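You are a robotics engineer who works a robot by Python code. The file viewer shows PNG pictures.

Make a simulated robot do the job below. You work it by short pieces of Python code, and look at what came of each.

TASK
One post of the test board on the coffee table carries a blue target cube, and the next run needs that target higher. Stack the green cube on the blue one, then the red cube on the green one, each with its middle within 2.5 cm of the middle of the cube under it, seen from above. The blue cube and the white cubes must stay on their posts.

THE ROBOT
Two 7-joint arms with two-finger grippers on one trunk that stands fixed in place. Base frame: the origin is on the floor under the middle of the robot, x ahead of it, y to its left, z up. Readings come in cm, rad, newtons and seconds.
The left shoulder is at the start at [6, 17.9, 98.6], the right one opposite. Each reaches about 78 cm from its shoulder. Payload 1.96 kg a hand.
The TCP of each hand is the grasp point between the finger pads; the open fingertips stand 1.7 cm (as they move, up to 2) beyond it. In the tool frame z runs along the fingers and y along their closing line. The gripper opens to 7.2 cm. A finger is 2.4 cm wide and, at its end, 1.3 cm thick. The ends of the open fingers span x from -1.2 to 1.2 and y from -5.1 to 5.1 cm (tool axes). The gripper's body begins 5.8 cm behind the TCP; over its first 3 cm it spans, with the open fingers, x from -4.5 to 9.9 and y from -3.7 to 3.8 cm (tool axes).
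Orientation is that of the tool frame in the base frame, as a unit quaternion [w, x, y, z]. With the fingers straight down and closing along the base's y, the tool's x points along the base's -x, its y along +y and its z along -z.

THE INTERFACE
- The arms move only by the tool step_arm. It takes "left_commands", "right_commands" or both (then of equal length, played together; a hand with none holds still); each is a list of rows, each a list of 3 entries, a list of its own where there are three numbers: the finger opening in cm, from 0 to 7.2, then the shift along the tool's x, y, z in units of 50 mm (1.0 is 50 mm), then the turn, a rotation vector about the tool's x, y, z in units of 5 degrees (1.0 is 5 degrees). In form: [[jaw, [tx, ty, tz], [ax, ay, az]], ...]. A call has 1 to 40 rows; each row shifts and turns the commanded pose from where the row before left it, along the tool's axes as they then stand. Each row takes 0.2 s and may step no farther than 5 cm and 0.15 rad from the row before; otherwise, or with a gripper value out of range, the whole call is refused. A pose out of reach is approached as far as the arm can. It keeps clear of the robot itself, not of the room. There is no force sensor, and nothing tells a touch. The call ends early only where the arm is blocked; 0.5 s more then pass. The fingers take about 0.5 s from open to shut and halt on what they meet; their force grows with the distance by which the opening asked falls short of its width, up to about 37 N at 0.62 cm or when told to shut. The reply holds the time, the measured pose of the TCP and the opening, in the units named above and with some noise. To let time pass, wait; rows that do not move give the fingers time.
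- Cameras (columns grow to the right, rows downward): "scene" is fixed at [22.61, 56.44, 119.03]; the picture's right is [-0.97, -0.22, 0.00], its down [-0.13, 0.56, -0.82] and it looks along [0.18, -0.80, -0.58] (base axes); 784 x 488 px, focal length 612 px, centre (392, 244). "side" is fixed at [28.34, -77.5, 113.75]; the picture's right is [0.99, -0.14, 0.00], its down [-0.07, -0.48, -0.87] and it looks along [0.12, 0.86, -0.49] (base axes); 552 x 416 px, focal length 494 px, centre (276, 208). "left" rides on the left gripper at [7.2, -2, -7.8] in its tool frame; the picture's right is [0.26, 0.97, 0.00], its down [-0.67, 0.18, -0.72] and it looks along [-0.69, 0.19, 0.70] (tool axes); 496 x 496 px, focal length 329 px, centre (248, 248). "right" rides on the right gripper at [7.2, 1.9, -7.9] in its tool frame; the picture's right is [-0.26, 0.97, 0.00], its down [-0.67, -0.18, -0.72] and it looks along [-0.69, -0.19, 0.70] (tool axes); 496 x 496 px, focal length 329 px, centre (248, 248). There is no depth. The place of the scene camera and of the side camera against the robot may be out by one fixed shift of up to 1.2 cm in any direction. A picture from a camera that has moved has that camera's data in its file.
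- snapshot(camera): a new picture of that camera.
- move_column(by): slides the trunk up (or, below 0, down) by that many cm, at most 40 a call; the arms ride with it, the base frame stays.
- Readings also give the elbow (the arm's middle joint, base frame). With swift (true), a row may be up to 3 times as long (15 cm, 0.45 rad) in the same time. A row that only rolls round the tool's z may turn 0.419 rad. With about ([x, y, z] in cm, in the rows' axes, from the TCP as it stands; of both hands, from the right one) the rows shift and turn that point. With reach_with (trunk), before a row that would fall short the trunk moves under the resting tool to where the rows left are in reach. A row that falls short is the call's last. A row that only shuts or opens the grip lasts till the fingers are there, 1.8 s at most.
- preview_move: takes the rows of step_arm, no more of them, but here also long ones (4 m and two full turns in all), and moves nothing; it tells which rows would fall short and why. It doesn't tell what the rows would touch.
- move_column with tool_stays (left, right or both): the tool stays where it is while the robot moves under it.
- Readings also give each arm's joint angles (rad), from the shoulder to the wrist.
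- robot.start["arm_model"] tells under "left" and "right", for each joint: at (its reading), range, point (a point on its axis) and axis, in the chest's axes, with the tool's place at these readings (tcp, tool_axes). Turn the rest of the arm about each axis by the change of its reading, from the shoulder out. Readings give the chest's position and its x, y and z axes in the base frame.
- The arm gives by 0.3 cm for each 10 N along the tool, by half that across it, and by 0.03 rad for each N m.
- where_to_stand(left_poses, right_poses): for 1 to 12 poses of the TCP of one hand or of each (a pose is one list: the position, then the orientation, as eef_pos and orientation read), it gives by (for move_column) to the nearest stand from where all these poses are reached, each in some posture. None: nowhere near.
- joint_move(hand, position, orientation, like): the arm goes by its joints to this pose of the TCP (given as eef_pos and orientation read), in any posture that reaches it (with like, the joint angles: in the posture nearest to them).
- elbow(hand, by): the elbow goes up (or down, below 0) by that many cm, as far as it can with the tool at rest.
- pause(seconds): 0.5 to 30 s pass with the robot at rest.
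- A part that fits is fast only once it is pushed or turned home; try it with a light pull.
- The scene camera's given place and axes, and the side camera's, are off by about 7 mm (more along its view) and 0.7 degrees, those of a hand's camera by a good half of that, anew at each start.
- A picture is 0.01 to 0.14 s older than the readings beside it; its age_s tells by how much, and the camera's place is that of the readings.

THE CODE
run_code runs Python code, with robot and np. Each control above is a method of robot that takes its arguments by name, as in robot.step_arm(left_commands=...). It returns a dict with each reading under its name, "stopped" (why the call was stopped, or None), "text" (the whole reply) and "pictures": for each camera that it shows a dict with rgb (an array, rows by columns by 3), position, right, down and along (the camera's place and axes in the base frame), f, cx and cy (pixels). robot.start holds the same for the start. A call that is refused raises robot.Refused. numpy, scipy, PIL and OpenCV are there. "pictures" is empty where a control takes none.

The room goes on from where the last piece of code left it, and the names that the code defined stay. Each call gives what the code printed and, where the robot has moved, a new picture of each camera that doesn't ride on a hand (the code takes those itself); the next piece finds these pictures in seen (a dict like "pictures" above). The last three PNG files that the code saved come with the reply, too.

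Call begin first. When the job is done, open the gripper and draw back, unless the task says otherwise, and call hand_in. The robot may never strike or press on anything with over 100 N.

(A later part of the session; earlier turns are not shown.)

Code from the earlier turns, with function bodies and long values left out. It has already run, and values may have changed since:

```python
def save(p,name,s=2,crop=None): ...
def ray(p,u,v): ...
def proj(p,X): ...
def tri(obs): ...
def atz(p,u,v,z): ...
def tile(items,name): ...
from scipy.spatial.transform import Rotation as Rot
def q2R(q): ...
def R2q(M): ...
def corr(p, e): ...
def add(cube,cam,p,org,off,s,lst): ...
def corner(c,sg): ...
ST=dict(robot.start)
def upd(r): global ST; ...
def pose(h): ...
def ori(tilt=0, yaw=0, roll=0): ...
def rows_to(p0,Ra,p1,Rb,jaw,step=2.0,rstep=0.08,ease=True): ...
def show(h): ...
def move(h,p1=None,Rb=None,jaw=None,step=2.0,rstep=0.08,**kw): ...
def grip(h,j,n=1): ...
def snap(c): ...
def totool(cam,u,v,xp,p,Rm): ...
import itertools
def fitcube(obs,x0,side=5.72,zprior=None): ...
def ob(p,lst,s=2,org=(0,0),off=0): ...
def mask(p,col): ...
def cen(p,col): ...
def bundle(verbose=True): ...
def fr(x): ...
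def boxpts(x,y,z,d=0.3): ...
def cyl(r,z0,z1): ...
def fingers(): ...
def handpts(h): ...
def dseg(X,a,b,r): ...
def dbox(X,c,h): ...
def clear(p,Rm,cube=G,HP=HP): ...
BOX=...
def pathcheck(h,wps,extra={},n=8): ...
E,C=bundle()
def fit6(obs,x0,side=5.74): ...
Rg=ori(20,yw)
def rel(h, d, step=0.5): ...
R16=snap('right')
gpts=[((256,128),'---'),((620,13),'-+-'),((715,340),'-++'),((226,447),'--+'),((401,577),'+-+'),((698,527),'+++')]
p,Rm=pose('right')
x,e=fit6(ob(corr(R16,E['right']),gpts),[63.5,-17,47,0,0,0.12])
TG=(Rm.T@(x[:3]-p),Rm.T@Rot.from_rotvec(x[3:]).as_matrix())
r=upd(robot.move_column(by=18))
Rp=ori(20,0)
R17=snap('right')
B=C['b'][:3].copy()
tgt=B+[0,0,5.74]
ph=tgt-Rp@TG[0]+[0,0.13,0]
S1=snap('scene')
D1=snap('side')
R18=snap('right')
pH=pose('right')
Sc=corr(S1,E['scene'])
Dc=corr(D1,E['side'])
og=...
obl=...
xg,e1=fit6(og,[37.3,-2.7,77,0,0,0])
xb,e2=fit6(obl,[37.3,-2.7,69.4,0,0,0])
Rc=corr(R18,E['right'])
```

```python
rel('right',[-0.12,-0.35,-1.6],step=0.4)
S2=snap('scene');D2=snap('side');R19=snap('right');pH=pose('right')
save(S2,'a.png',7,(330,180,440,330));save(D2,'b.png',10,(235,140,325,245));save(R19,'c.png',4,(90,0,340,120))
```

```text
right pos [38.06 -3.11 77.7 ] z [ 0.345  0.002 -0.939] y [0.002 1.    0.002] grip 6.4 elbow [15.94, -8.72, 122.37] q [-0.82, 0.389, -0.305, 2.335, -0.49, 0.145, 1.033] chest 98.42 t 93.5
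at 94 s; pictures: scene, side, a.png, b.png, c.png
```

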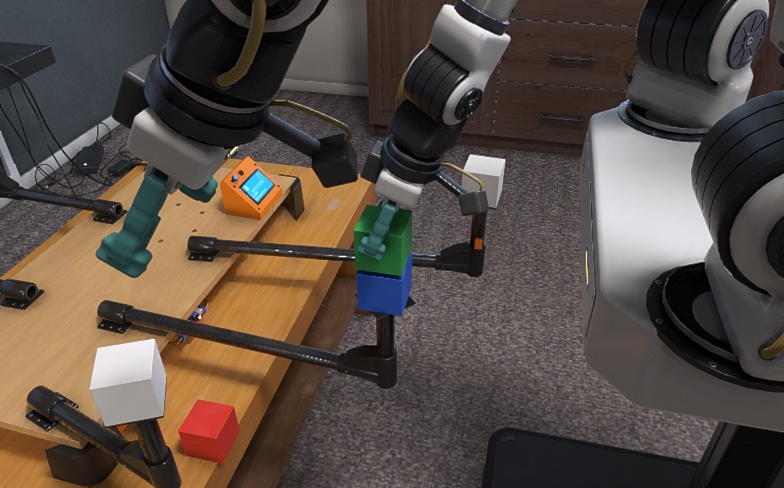

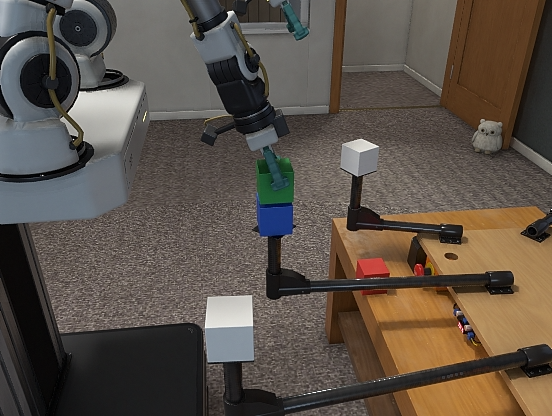

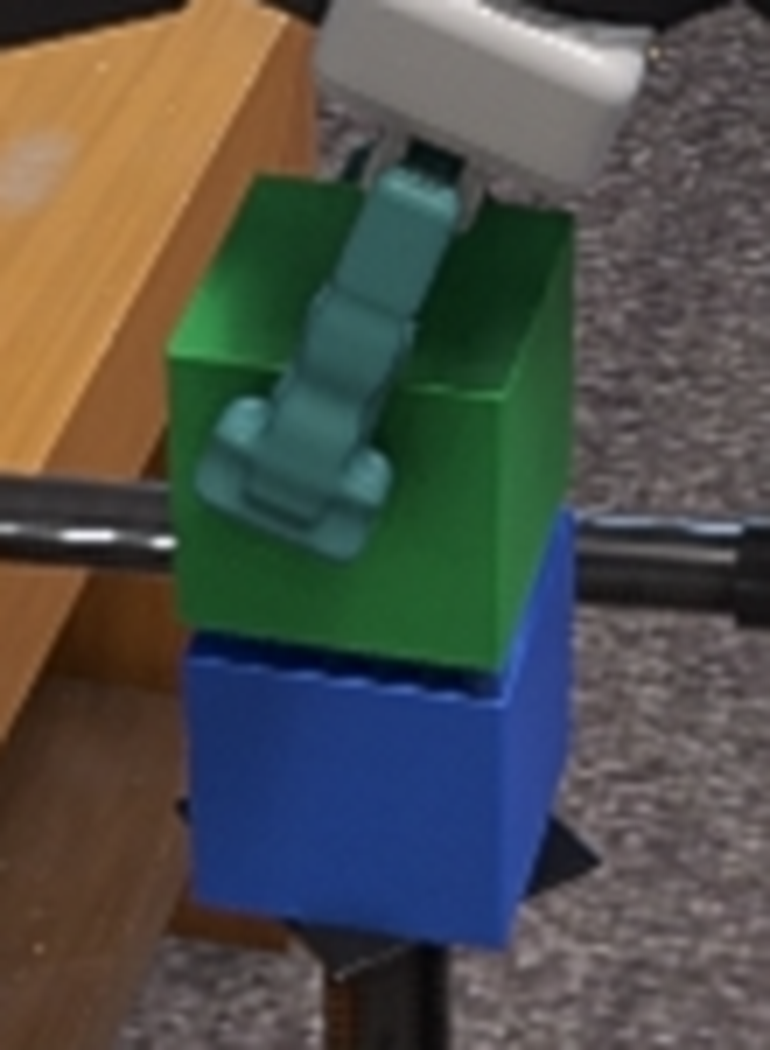

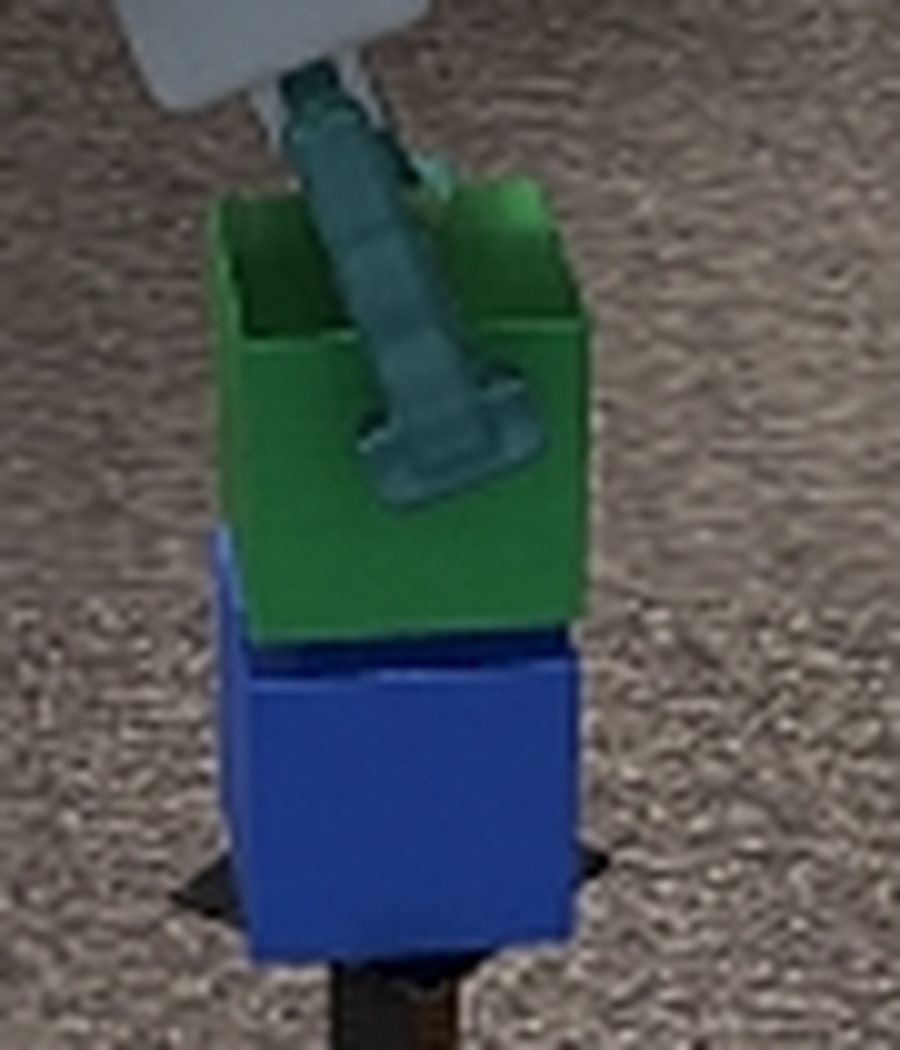

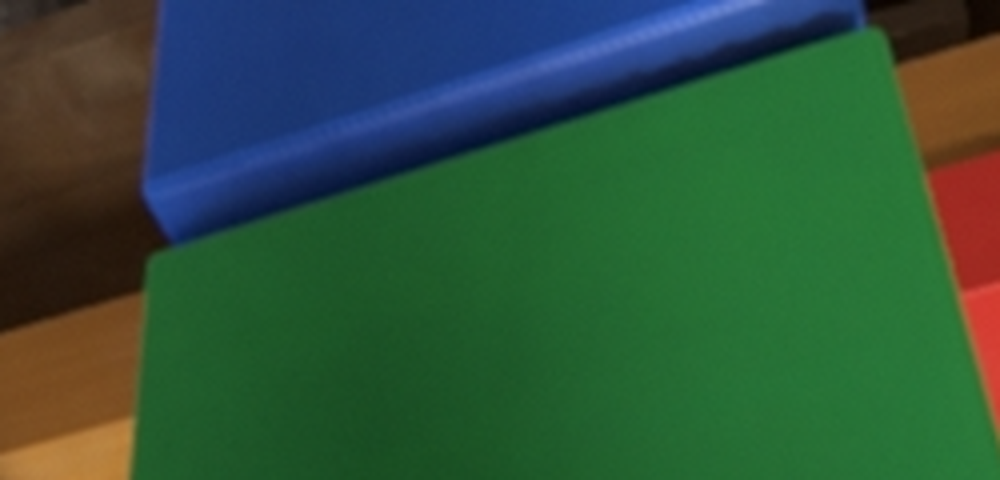

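```python
rel('right',[0,0,-0.68],step=0.2)
S2=snap('scene');D2=snap('side');R19=snap('right');pH=pose('right')
save(S2,'a.png',7,(330,180,440,330));save(D2,'b.png',10,(235,140,325,245));save(R19,'c.png',4,(90,0,340,120))
```

```text
right pos [37.95 -3.19 76.9 ] z [ 0.345  0.002 -0.939] y [0.002 1.    0.002] grip 6.4 elbow [16.0, -8.25, 121.98] q [-0.836, 0.414, -0.321, 2.335, -0.494, 0.122, 1.044] chest 98.43 t 94.8
at 95 s; pictures: scene, side, a.png, b.png, c.png
```

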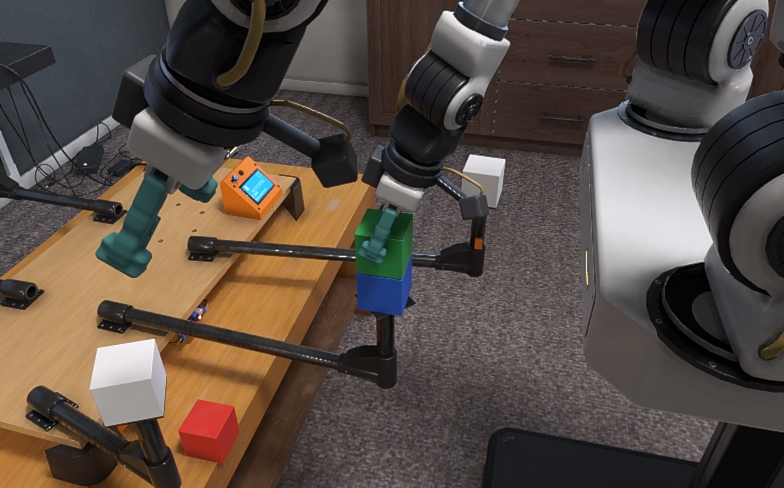

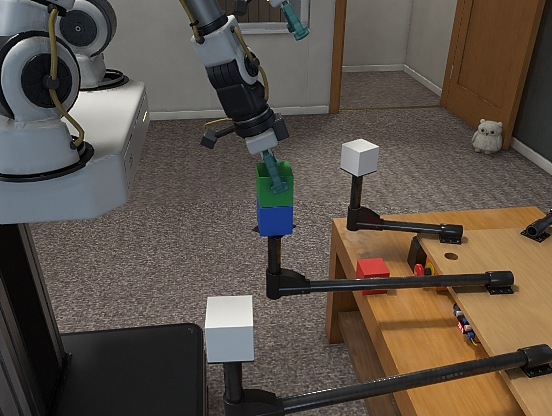

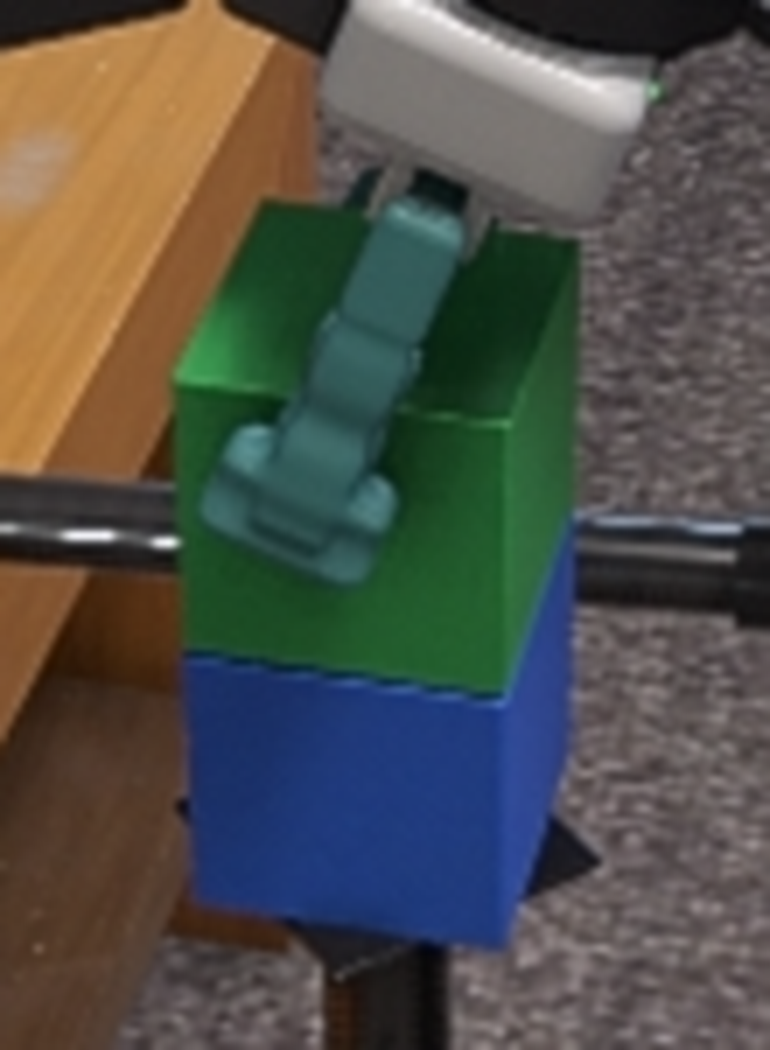

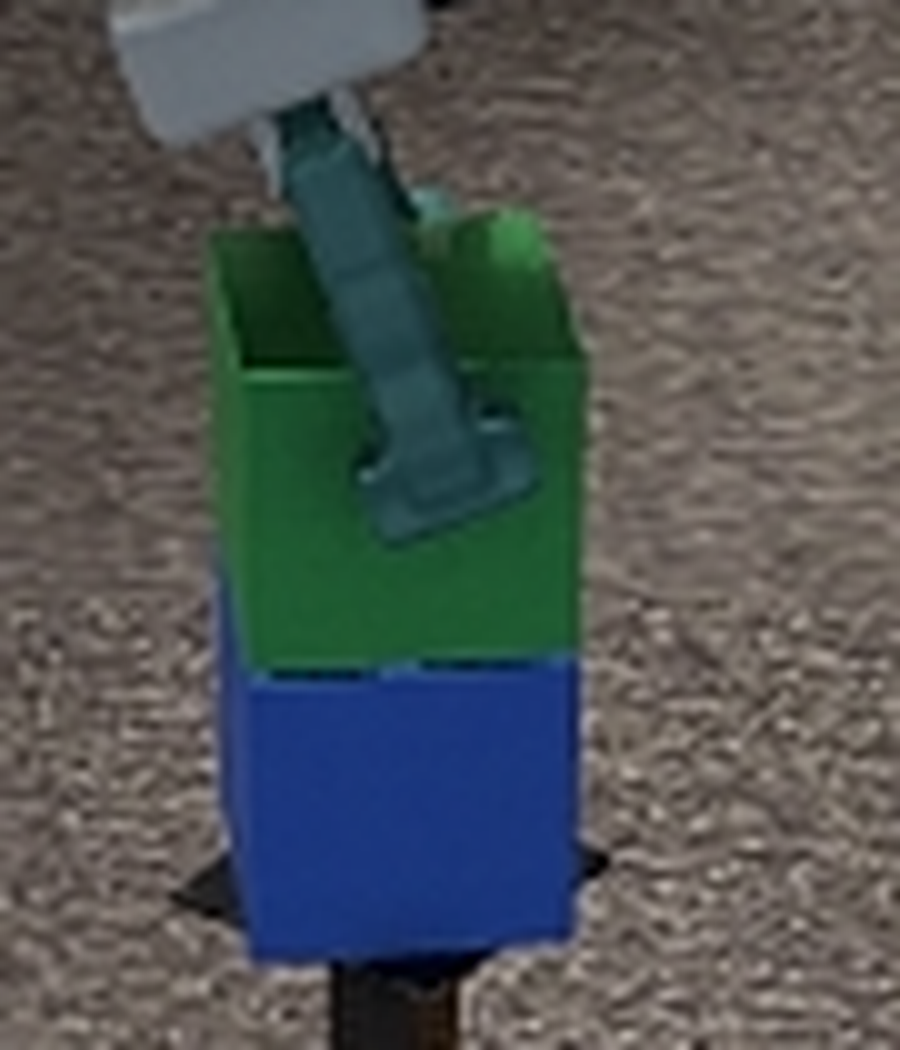

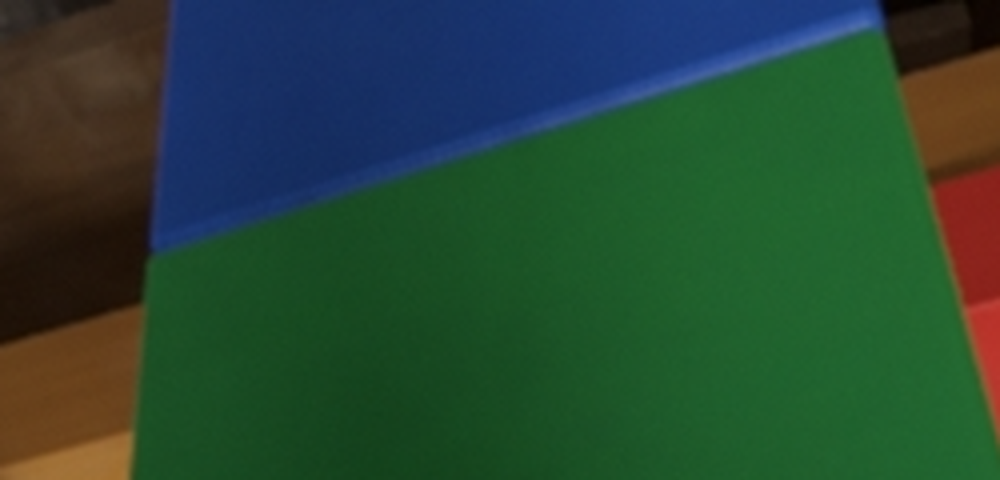

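```python
grip('right',6.7);grip('right',7.2)
upd(robot.pause(seconds=0.5))
Ra_=snap('right');save(Ra_,'c.png',1.5)
rel('right',[0,0,3.0],step=0.5)
rel('right',[0,0,6.0],step=1.5)
S2=snap('scene');D2=snap('side')
save(S2,'a.png',7,(330,180,440,330));save(D2,'b.png',10,(235,140,325,245))
```

```text
right pos [38.06 -3.22 76.89] z [ 0.345  0.    -0.939] y [0. 1. 0.] grip 6.7 elbow [15.99, -8.3, 121.99] q [-0.834, 0.417, -0.318, 2.334, -0.492, 0.122, 1.044] chest 98.42 t 95.6
right pos [38.05 -3.19 76.91] z [ 0.344  0.    -0.939] y [0. 1. 0.] grip 7.21 elbow [16.37, -8.05, 122.02] q [-0.833, 0.417, -0.316, 2.332, -0.49, 0.126, 1.044] chest 98.42 t 96.4
right pos [37.99 -2.99 80.12] z [ 0.344 -0.    -0.939] y [0.002 1.    0.   ] grip 7.21 elbow [14.65, -10.73, 123.4] q [-0.777, 0.297, -0.262, 2.344, -0.466, 0.23, 0.979] chest 98.43 t 98.8
right pos [38.18 -3.08 86.08] z [ 0.344  0.    -0.939] y [0. 1. 0.] grip 7.21 elbow [11.33, -14.35, 124.92] q [-0.714, 0.101, -0.197, 2.321, -0.367, 0.438, 0.834] chest 98.43 t 100.3
at 100 s; pictures: scene, side, c.png, a.png, b.png
```

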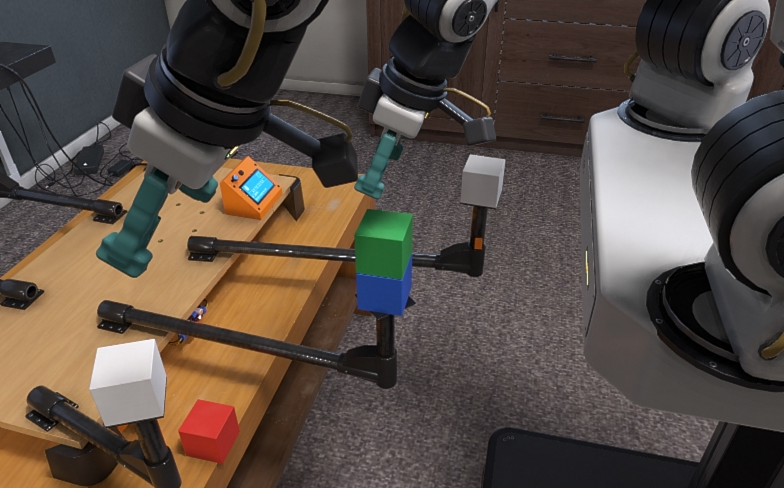

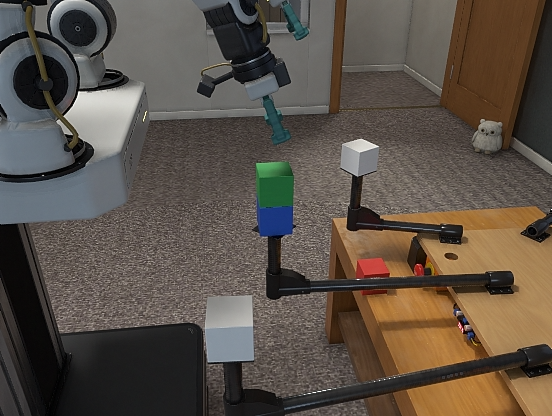

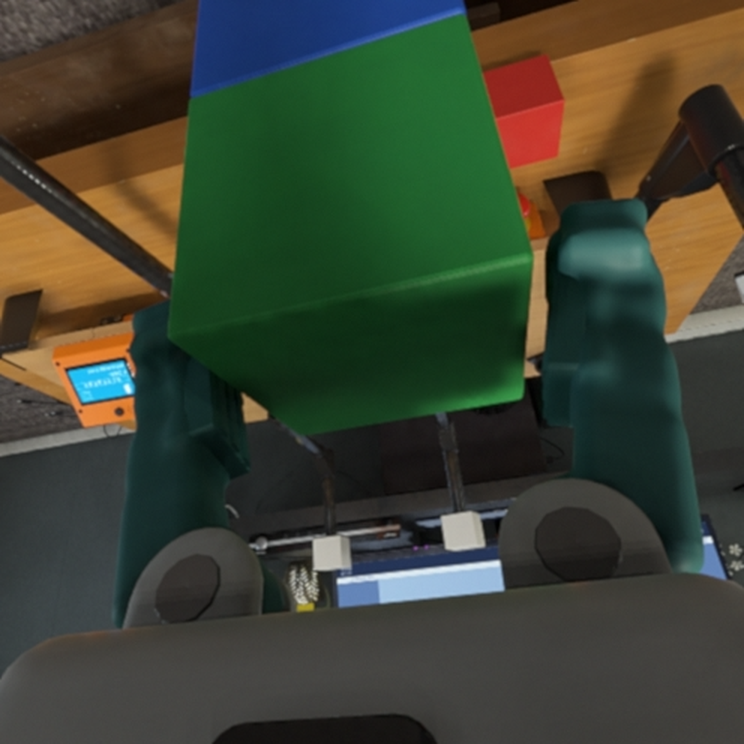

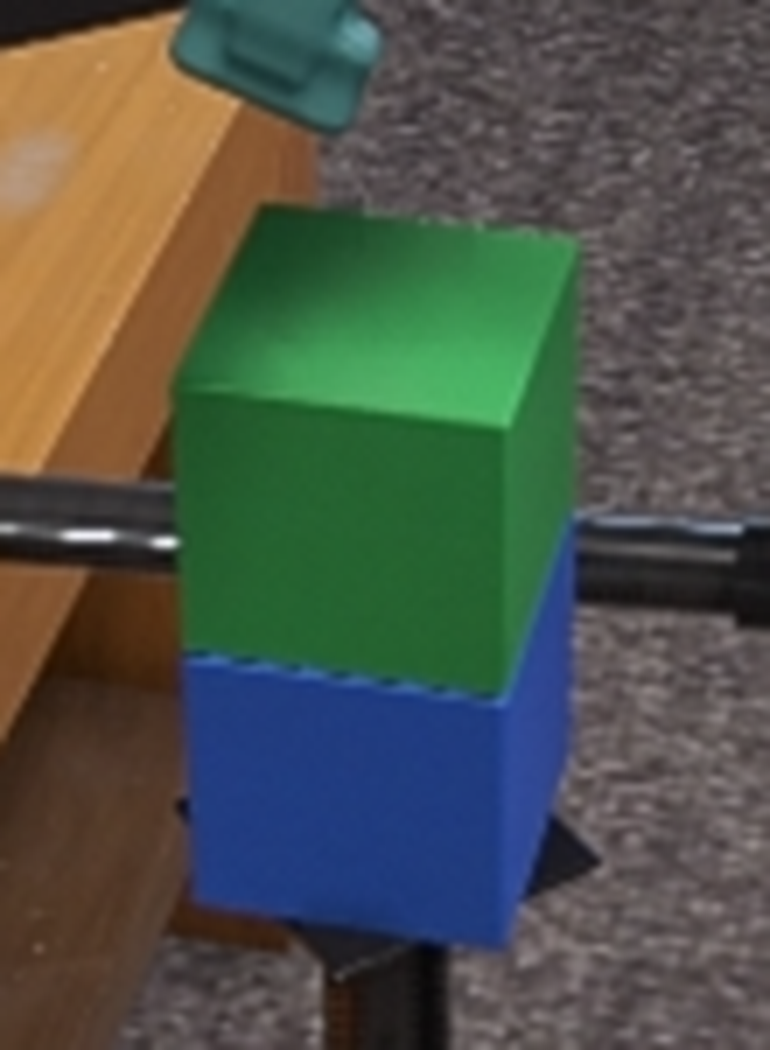

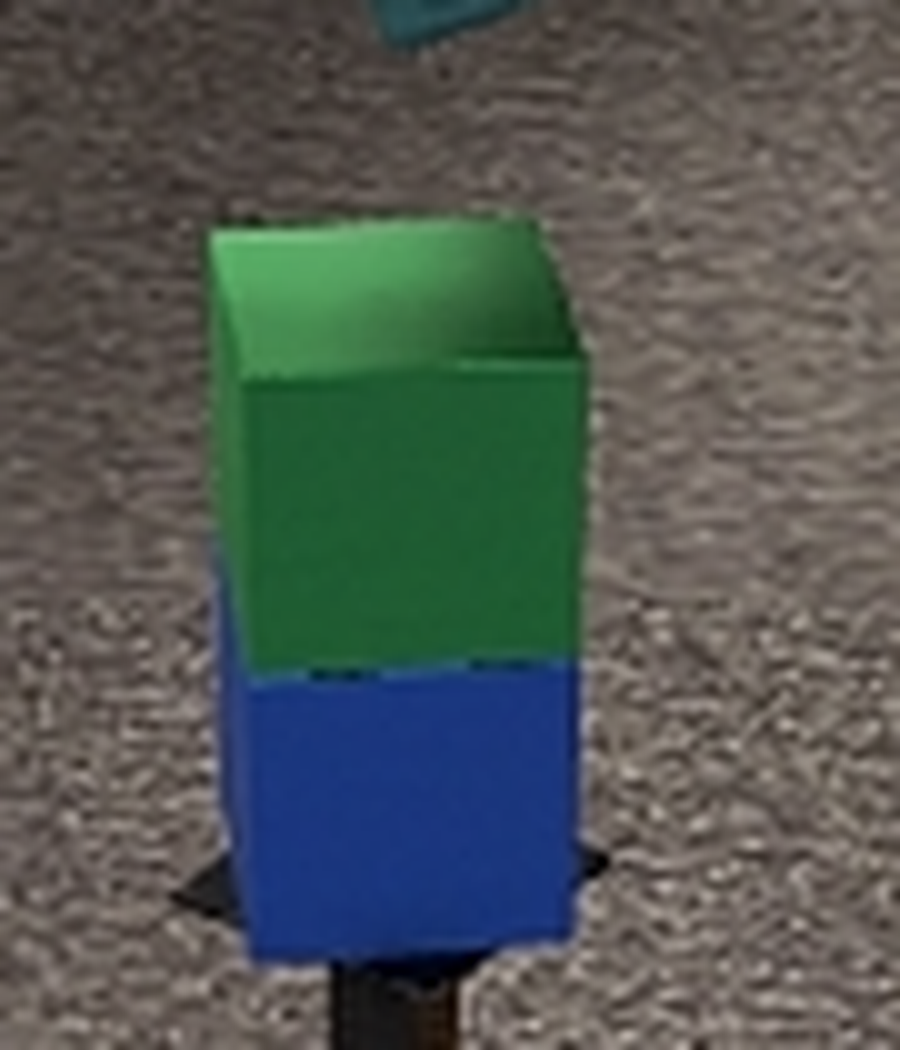

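```python
BOX['blue']=([37.25,-2.7,72.27],[2.9,2.9,5.75])
move('right',[44,-24,97],ori(25),step=3)
Rr=ori(22,0)
move('left',[55,7.8,96],Rr,step=3)
wp=[([55,7.8,78],Rr),([55,7.6,60],Rr),([61.8,7.6,47.1],Rr)]
pathcheck('left',wp)
r=upd(robot.move_column(by=-18));print(r['stopped']);show('left');show('right')
rows=rows_to(*pose('left'),*wp[1],7.2,ease=False)+rows_to(np.array(wp[1][0]),Rr,*wp[2],7.2,ease=False)
print(robot.preview_move(left_commands=rows)['text'])
L1=snap('left');save(L1,'a.png')
```

```text
right pos [ 43.85 -24.14  97.03] z [ 0.42   0.006 -0.908] y [-0.003  1.     0.005] grip 7.21 elbow [7.14, -19.65, 125.77] q [-0.417, -0.099, -0.604, 2.142, 0.051, 0.656, -0.23] chest 98.36 t 103.1
left pos [54.99  7.74 96.1 ] z [ 0.379 -0.002 -0.925] y [-0.002  1.    -0.002] grip 7.19 elbow [18.12, 14.68, 122.63] q [-0.264, 0.36, -0.035, 1.611, -0.106, 0.792, 0.298] chest 98.36 t 105.9
{'rod1': (4.9, 'fing'), 'rod2': (4.55, 'fing'), 'rod3': (5.62, 'cam'), 'rod5': (4.69, 'fing'), 'table': (2.88, 'fing'), 'blue': (3.57, 'cam'), 'wL': (2.65, 'fing')}
None
left pos [54.98  7.8  78.18] z [ 0.381 -0.002 -0.925] y [-0.002  1.    -0.002] grip 7.19 elbow [18.62, 14.4, 104.59] q [-0.298, 0.36, -0.077, 1.614, -0.086, 0.787, 0.284] chest 80.64 t 108.7
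right pos [ 43.79 -24.24  79.  ] z [ 0.424  0.003 -0.906] y [0.001 1.    0.004] grip 7.21 elbow [7.05, -19.74, 107.9] q [-0.452, -0.105, -0.635, 2.145, 0.04, 0.653, -0.223] chest 80.64 t 108.7
every row is in reach
at 109 s; pictures: scene, side, a.png
```

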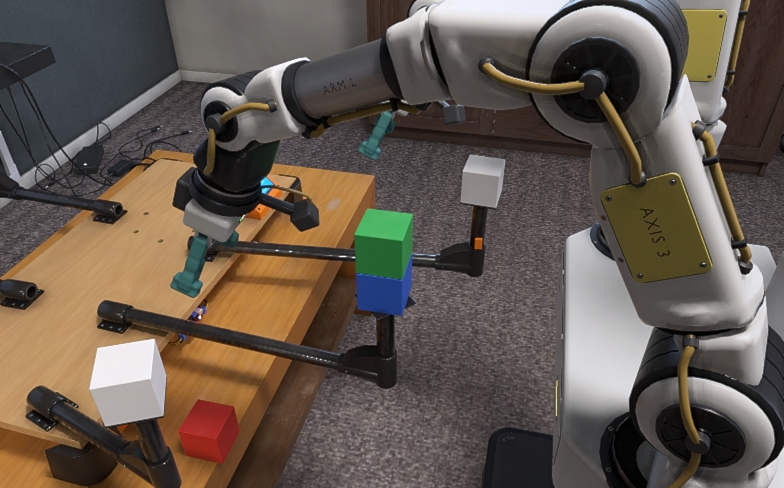

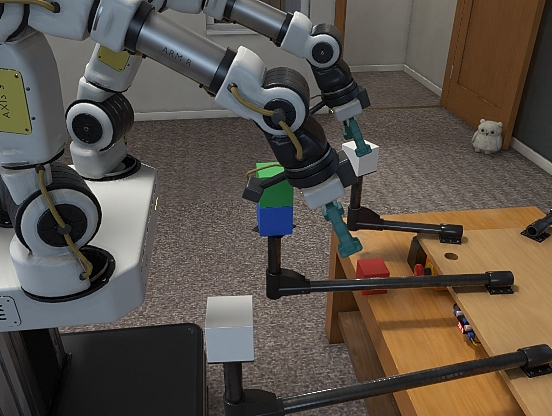

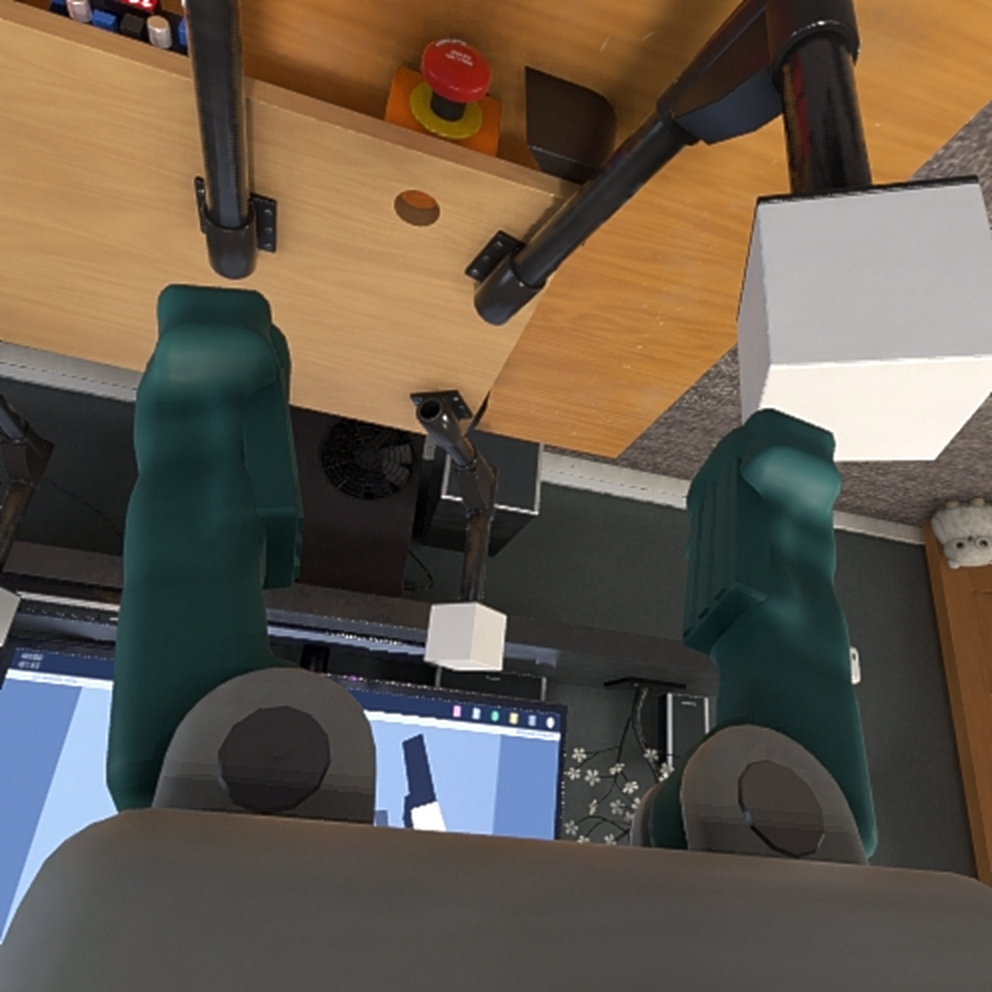

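```python
move('left',[54.5,7.4,65],Rr,step=1.5)
if ST['left_elbow'][1]>11:
    move('left',[57,7.5,55],Rr,step=1.5)
upd(robot.pause(seconds=2))
L2=snap('left');save(L2,'a.png')
for sg in itertools.product([-1,1],repeat=3):
    print(sg,2*proj(corr(L2,E['left']),corner(C['r'],np.array(sg))))
```

```text
left pos [54.4   7.36 64.79] z [ 0.375  0.003 -0.927] y [-0.004  1.     0.001] grip 7.19 elbow [22.7, 12.6, 101.44] q [-0.325, 0.576, -0.093, 1.758, -0.112, 0.438, 0.351] chest 80.64 t 111.2
left pos [57.    7.5  54.96] z [ 0.371  0.001 -0.929] y [0.004 1.    0.003] grip 7.19 elbow [28.61, 11.6, 95.22] q [-0.293, 0.887, -0.082, 1.592, -0.103, 0.295, 0.342] chest 80.64 t 113.5
(-1, -1, -1) [405.518  -3.032]
(-1, -1, 1) [368.221 161.936]
(-1, 1, -1) [620.045  64.201]
(-1, 1, 1) [616.973 227.549]
(1, -1, -1) [385.696 179.909]
(1, -1, 1) [356.059 322.063]
(1, 1, -1) [552.236 223.209]
(1, 1, 1) [542.477 362.709]
at 116 s; pictures: scene, side, a.png
```

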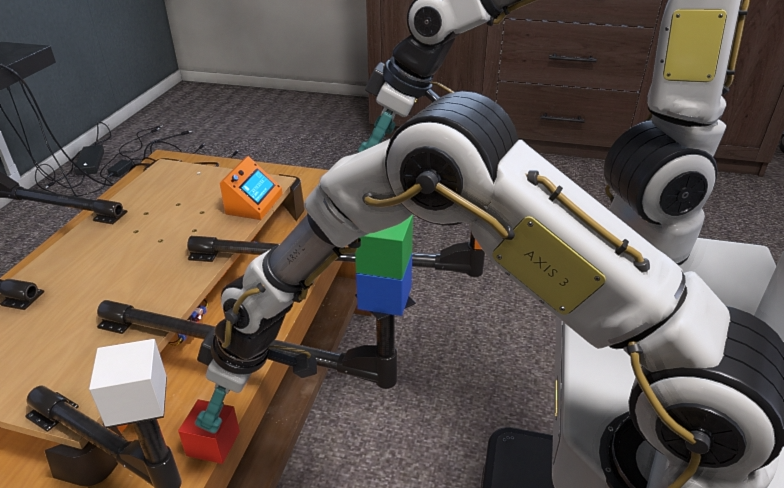

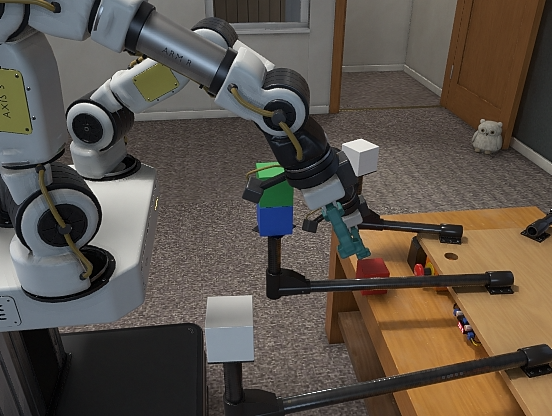

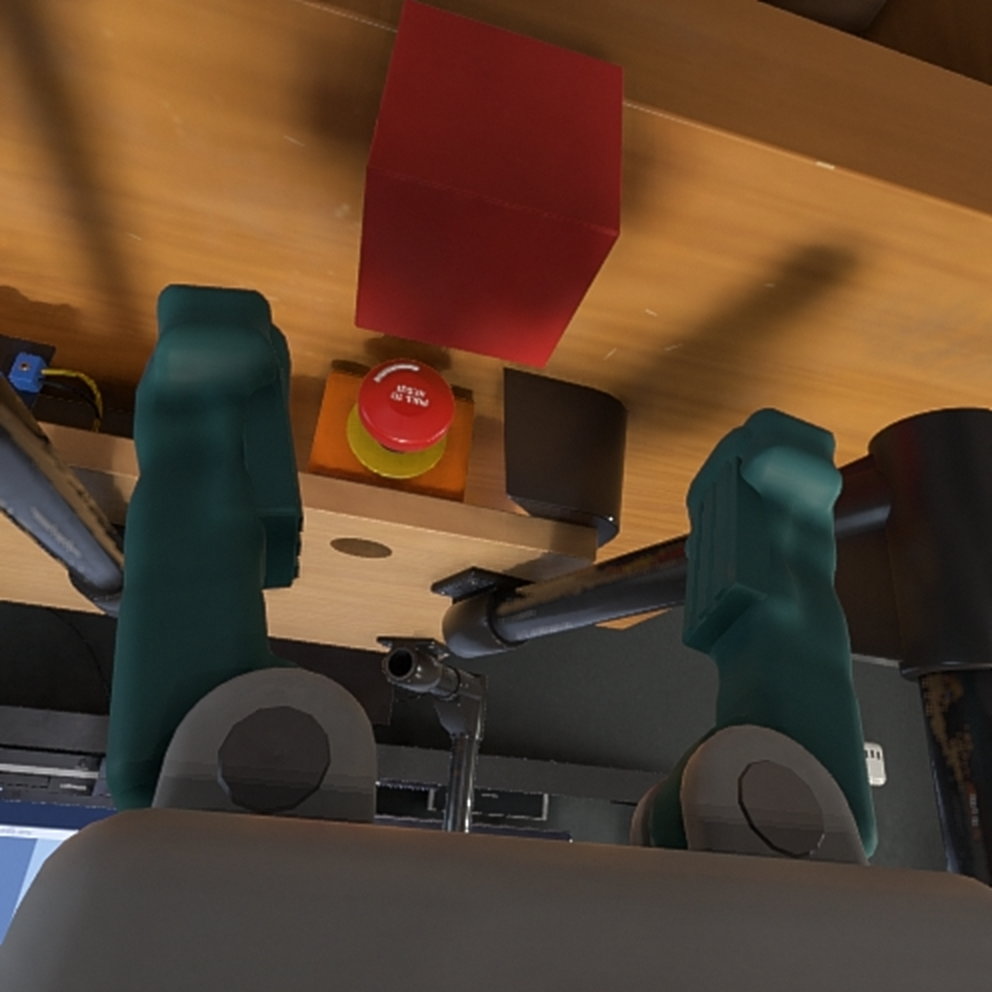

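```python
add('r','left',L2,(0,0),0,2,[((405,1),'---'),((623,68),'-+-'),((619,233),'-++'),((368,166),'--+'),((356,326),'+-+'),((545,367),'+++')])
E,C=bundle()
p,Rm=pose('left');Lc=corr(L2,E['left'])
for nm,(u,v),xp in [('pivR',(781,808),1.2),('pivL',(274,759),1.2),('rearR',(686,643),-0.9),('rearL',(296,583),-0.9),('rearR',(735,588),0.9),('rearL',(298,515),0.9)]:
    print(nm,totool(Lc,u/2,v/2,xp,p,Rm))
Gr=C['r'][:3].copy()
pg=Gr+[0.75,0,2.87-0.5]
move('left',pg+[0,0,3.2],Rr,step=0.8)
L3=snap('left');save(L3,'a.png')
```

```text
scene [ 0.389 -0.311  0.031 -0.014 -0.007 -0.008]
side [-0.592 -0.042 -2.06  -0.011 -0.005 -0.002]
left [ 0.328 -0.427 -0.048 -0.001  0.002  0.006]
right [-0.179  0.028  0.056  0.007  0.007  0.002]
b [37.189 -2.685 69.392  0.006  5.762] [0.13 0.25 0.17 0.01 0.02]
g [ 60.516 -19.758  44.651  -0.001   5.762] [0.08 0.25 0.12 0.01 0.02]
r [61.027  7.584 44.653  0.003  5.762] [0.12 0.24 0.12 0.01 0.02]
g2 [ 65.332 -23.103  44.662   0.001   5.762] [0.05 0.25 0.12 0.01 0.02]
g3 [ 65.461 -16.563  44.802   0.124   5.762] [0.07 0.25 0.12 0.01 0.02]
rms 0.8202293367433601 4.170831641625519
pivR [ 1.2    3.162 -5.16 ]
pivL [ 1.2   -1.999 -5.167]
rearR [-0.9    3.881 -1.813]
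rearL [-0.9   -2.393 -1.766]
rearR [ 0.9    3.7   -2.014]
rearL [ 0.9   -2.403 -2.013]
left pos [61.94  7.62 50.42] z [ 0.371  0.001 -0.929] y [0.004 1.    0.003] grip 7.19 elbow [31.3, 11.76, 88.8] q [-0.243, 1.147, -0.056, 1.251, -0.098, 0.372, 0.311] chest 80.64 t 118.0
at 118 s; pictures: scene, side, a.png
```

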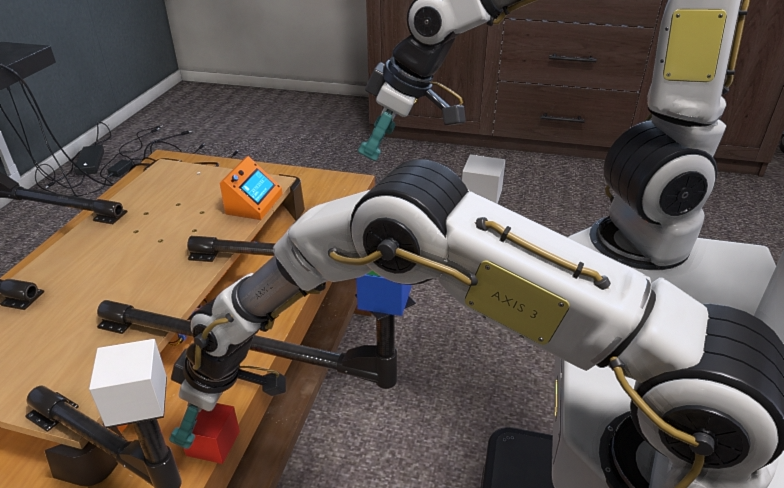

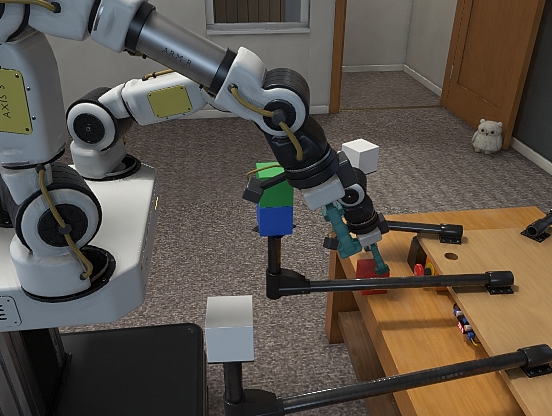

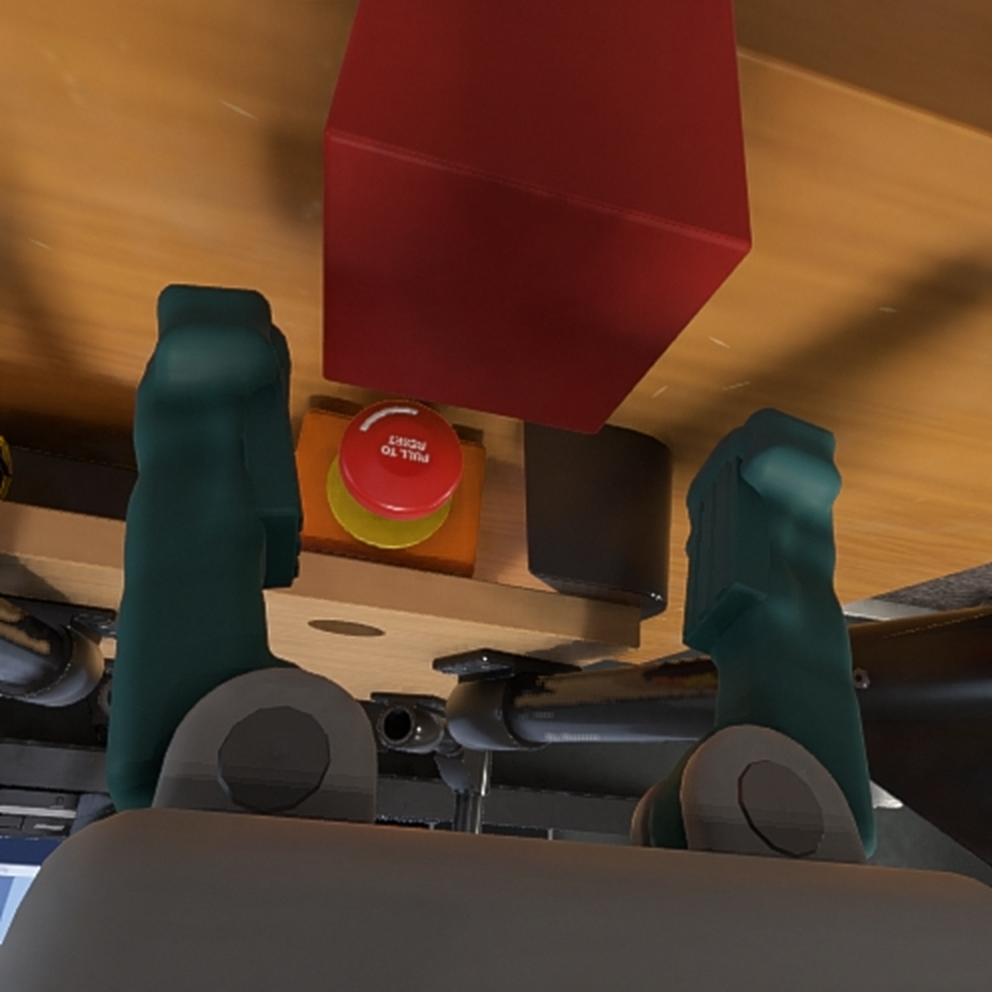

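```python
x,e=fitcube(ob(corr(L3,E['left']),[((325,128),'--+'),((752,246),'-++'),((598,433),'+++'),((323,377),'+-+')]),[61,7.6,44.7,0],5.74)
print(x,e)
pg=x[:3]+[0.75,-0.65,2.87-0.45];print(pg)
move('left',pg+[0,0,2.8],Rr,step=0.4)
move('left',pg,Rr,step=0.4)
L4=snap('left');save(L4,'a.png')
```

```text
[60.941  7.489 44.693  0.002] 0.6244356249546666
[61.691  6.839 47.113]
left pos [61.64  6.86 49.64] z [ 0.373 -0.003 -0.928] y [-0.005  1.    -0.005] grip 7.19 elbow [31.33, 11.18, 88.27] q [-0.262, 1.162, -0.061, 1.244, -0.091, 0.361, 0.333] chest 80.64 t 119.2
left pos [61.62  6.82 47.11] z [ 0.379 -0.005 -0.925] y [ 0.005  1.    -0.003] grip 7.19 elbow [31.94, 11.51, 86.54] q [-0.26, 1.237, -0.065, 1.194, -0.094, 0.332, 0.332] chest 80.64 t 121.3
at 121 s; pictures: scene, side, a.png
```

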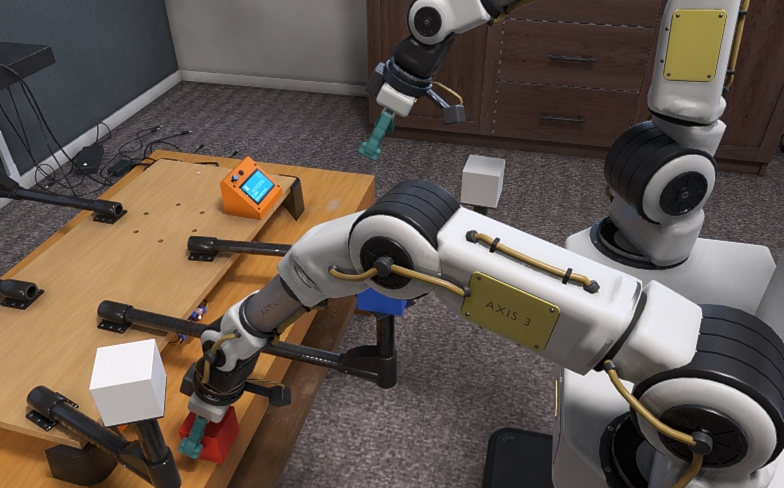

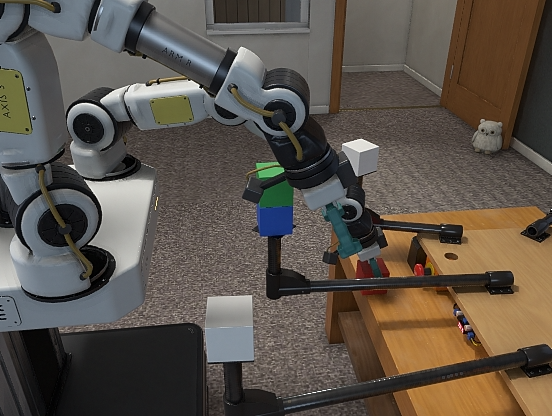

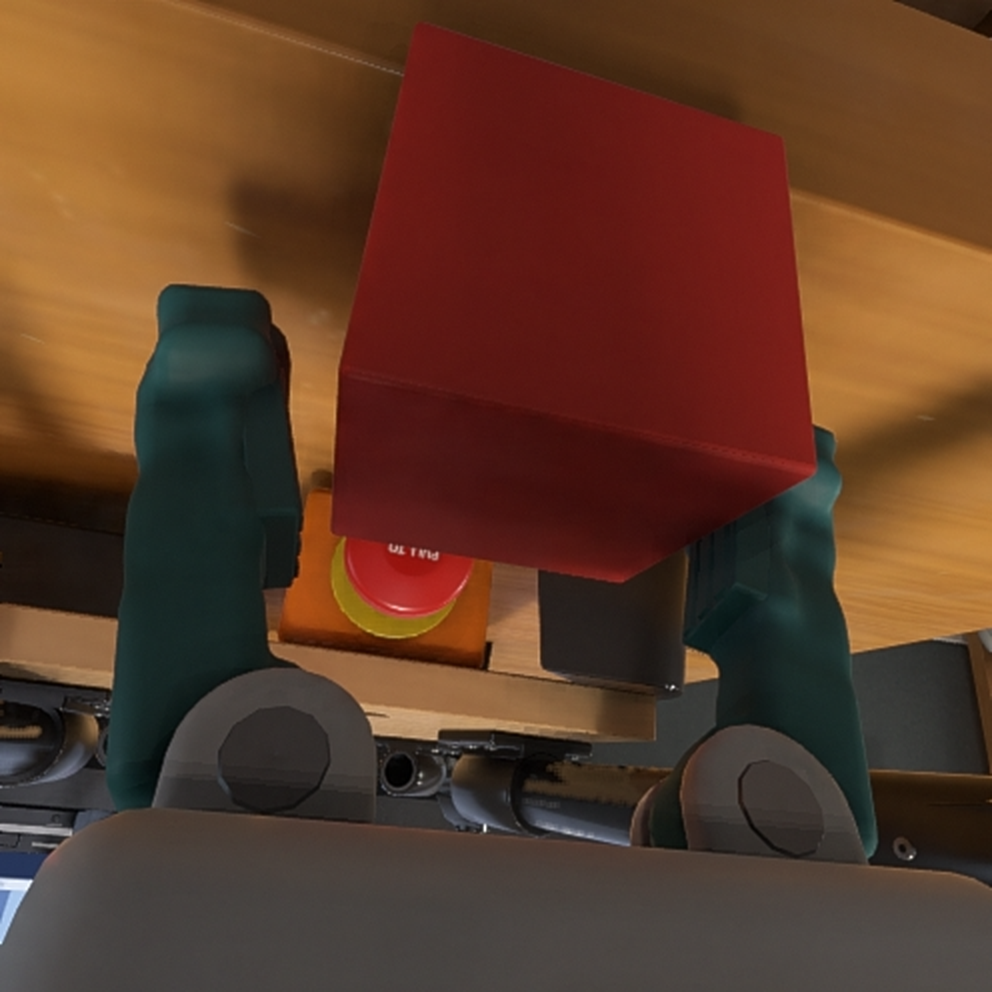

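```python
rel('left',[0,0.2,0])
grip('left',6.5);grip('left',5.5)
L5=snap('left')
rel('left',[0,0,2.0])
upd(robot.pause(seconds=1.5));show('left')
L6=snap('left');save(L5,'a.png');save(L6,'b.png')
```

```text
left pos [61.74  7.08 47.28] z [ 0.379 -0.005 -0.925] y [ 0.005  1.    -0.003] grip 7.19 elbow [31.7, 11.2, 86.24] q [-0.257, 1.234, -0.061, 1.199, -0.094, 0.33, 0.326] chest 80.64 t 121.8
left pos [61.71  6.96 47.33] z [ 0.379 -0.002 -0.925] y [ 0.002  1.    -0.002] grip 6.5 elbow [31.7, 11.2, 86.24] q [-0.258, 1.234, -0.063, 1.201, -0.094, 0.332, 0.328] chest 80.64 t 122.4
left pos [61.71  6.99 47.31] z [ 0.377 -0.002 -0.926] y [ 0.002  1.    -0.002] grip 6.34 elbow [31.7, 11.2, 86.24] q [-0.257, 1.234, -0.061, 1.197, -0.094, 0.333, 0.328] chest 80.64 t 123.3
left pos [61.77  7.11 49.36] z [ 0.377 -0.003 -0.926] y [ 0.004  1.    -0.001] grip 6.34 elbow [31.41, 11.46, 87.91] q [-0.253, 1.175, -0.059, 1.237, -0.094, 0.354, 0.319] chest 80.64 t 124.9
left pos [61.77  7.1  49.36] z [ 0.377 -0.003 -0.926] y [ 0.004  1.    -0.001] grip 6.34 elbow [31.41, 11.46, 87.91] q [-0.253, 1.176, -0.059, 1.237, -0.094, 0.354, 0.319] chest 80.64 t 126.4
at 126 s; pictures: scene, side, a.png, b.png
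```

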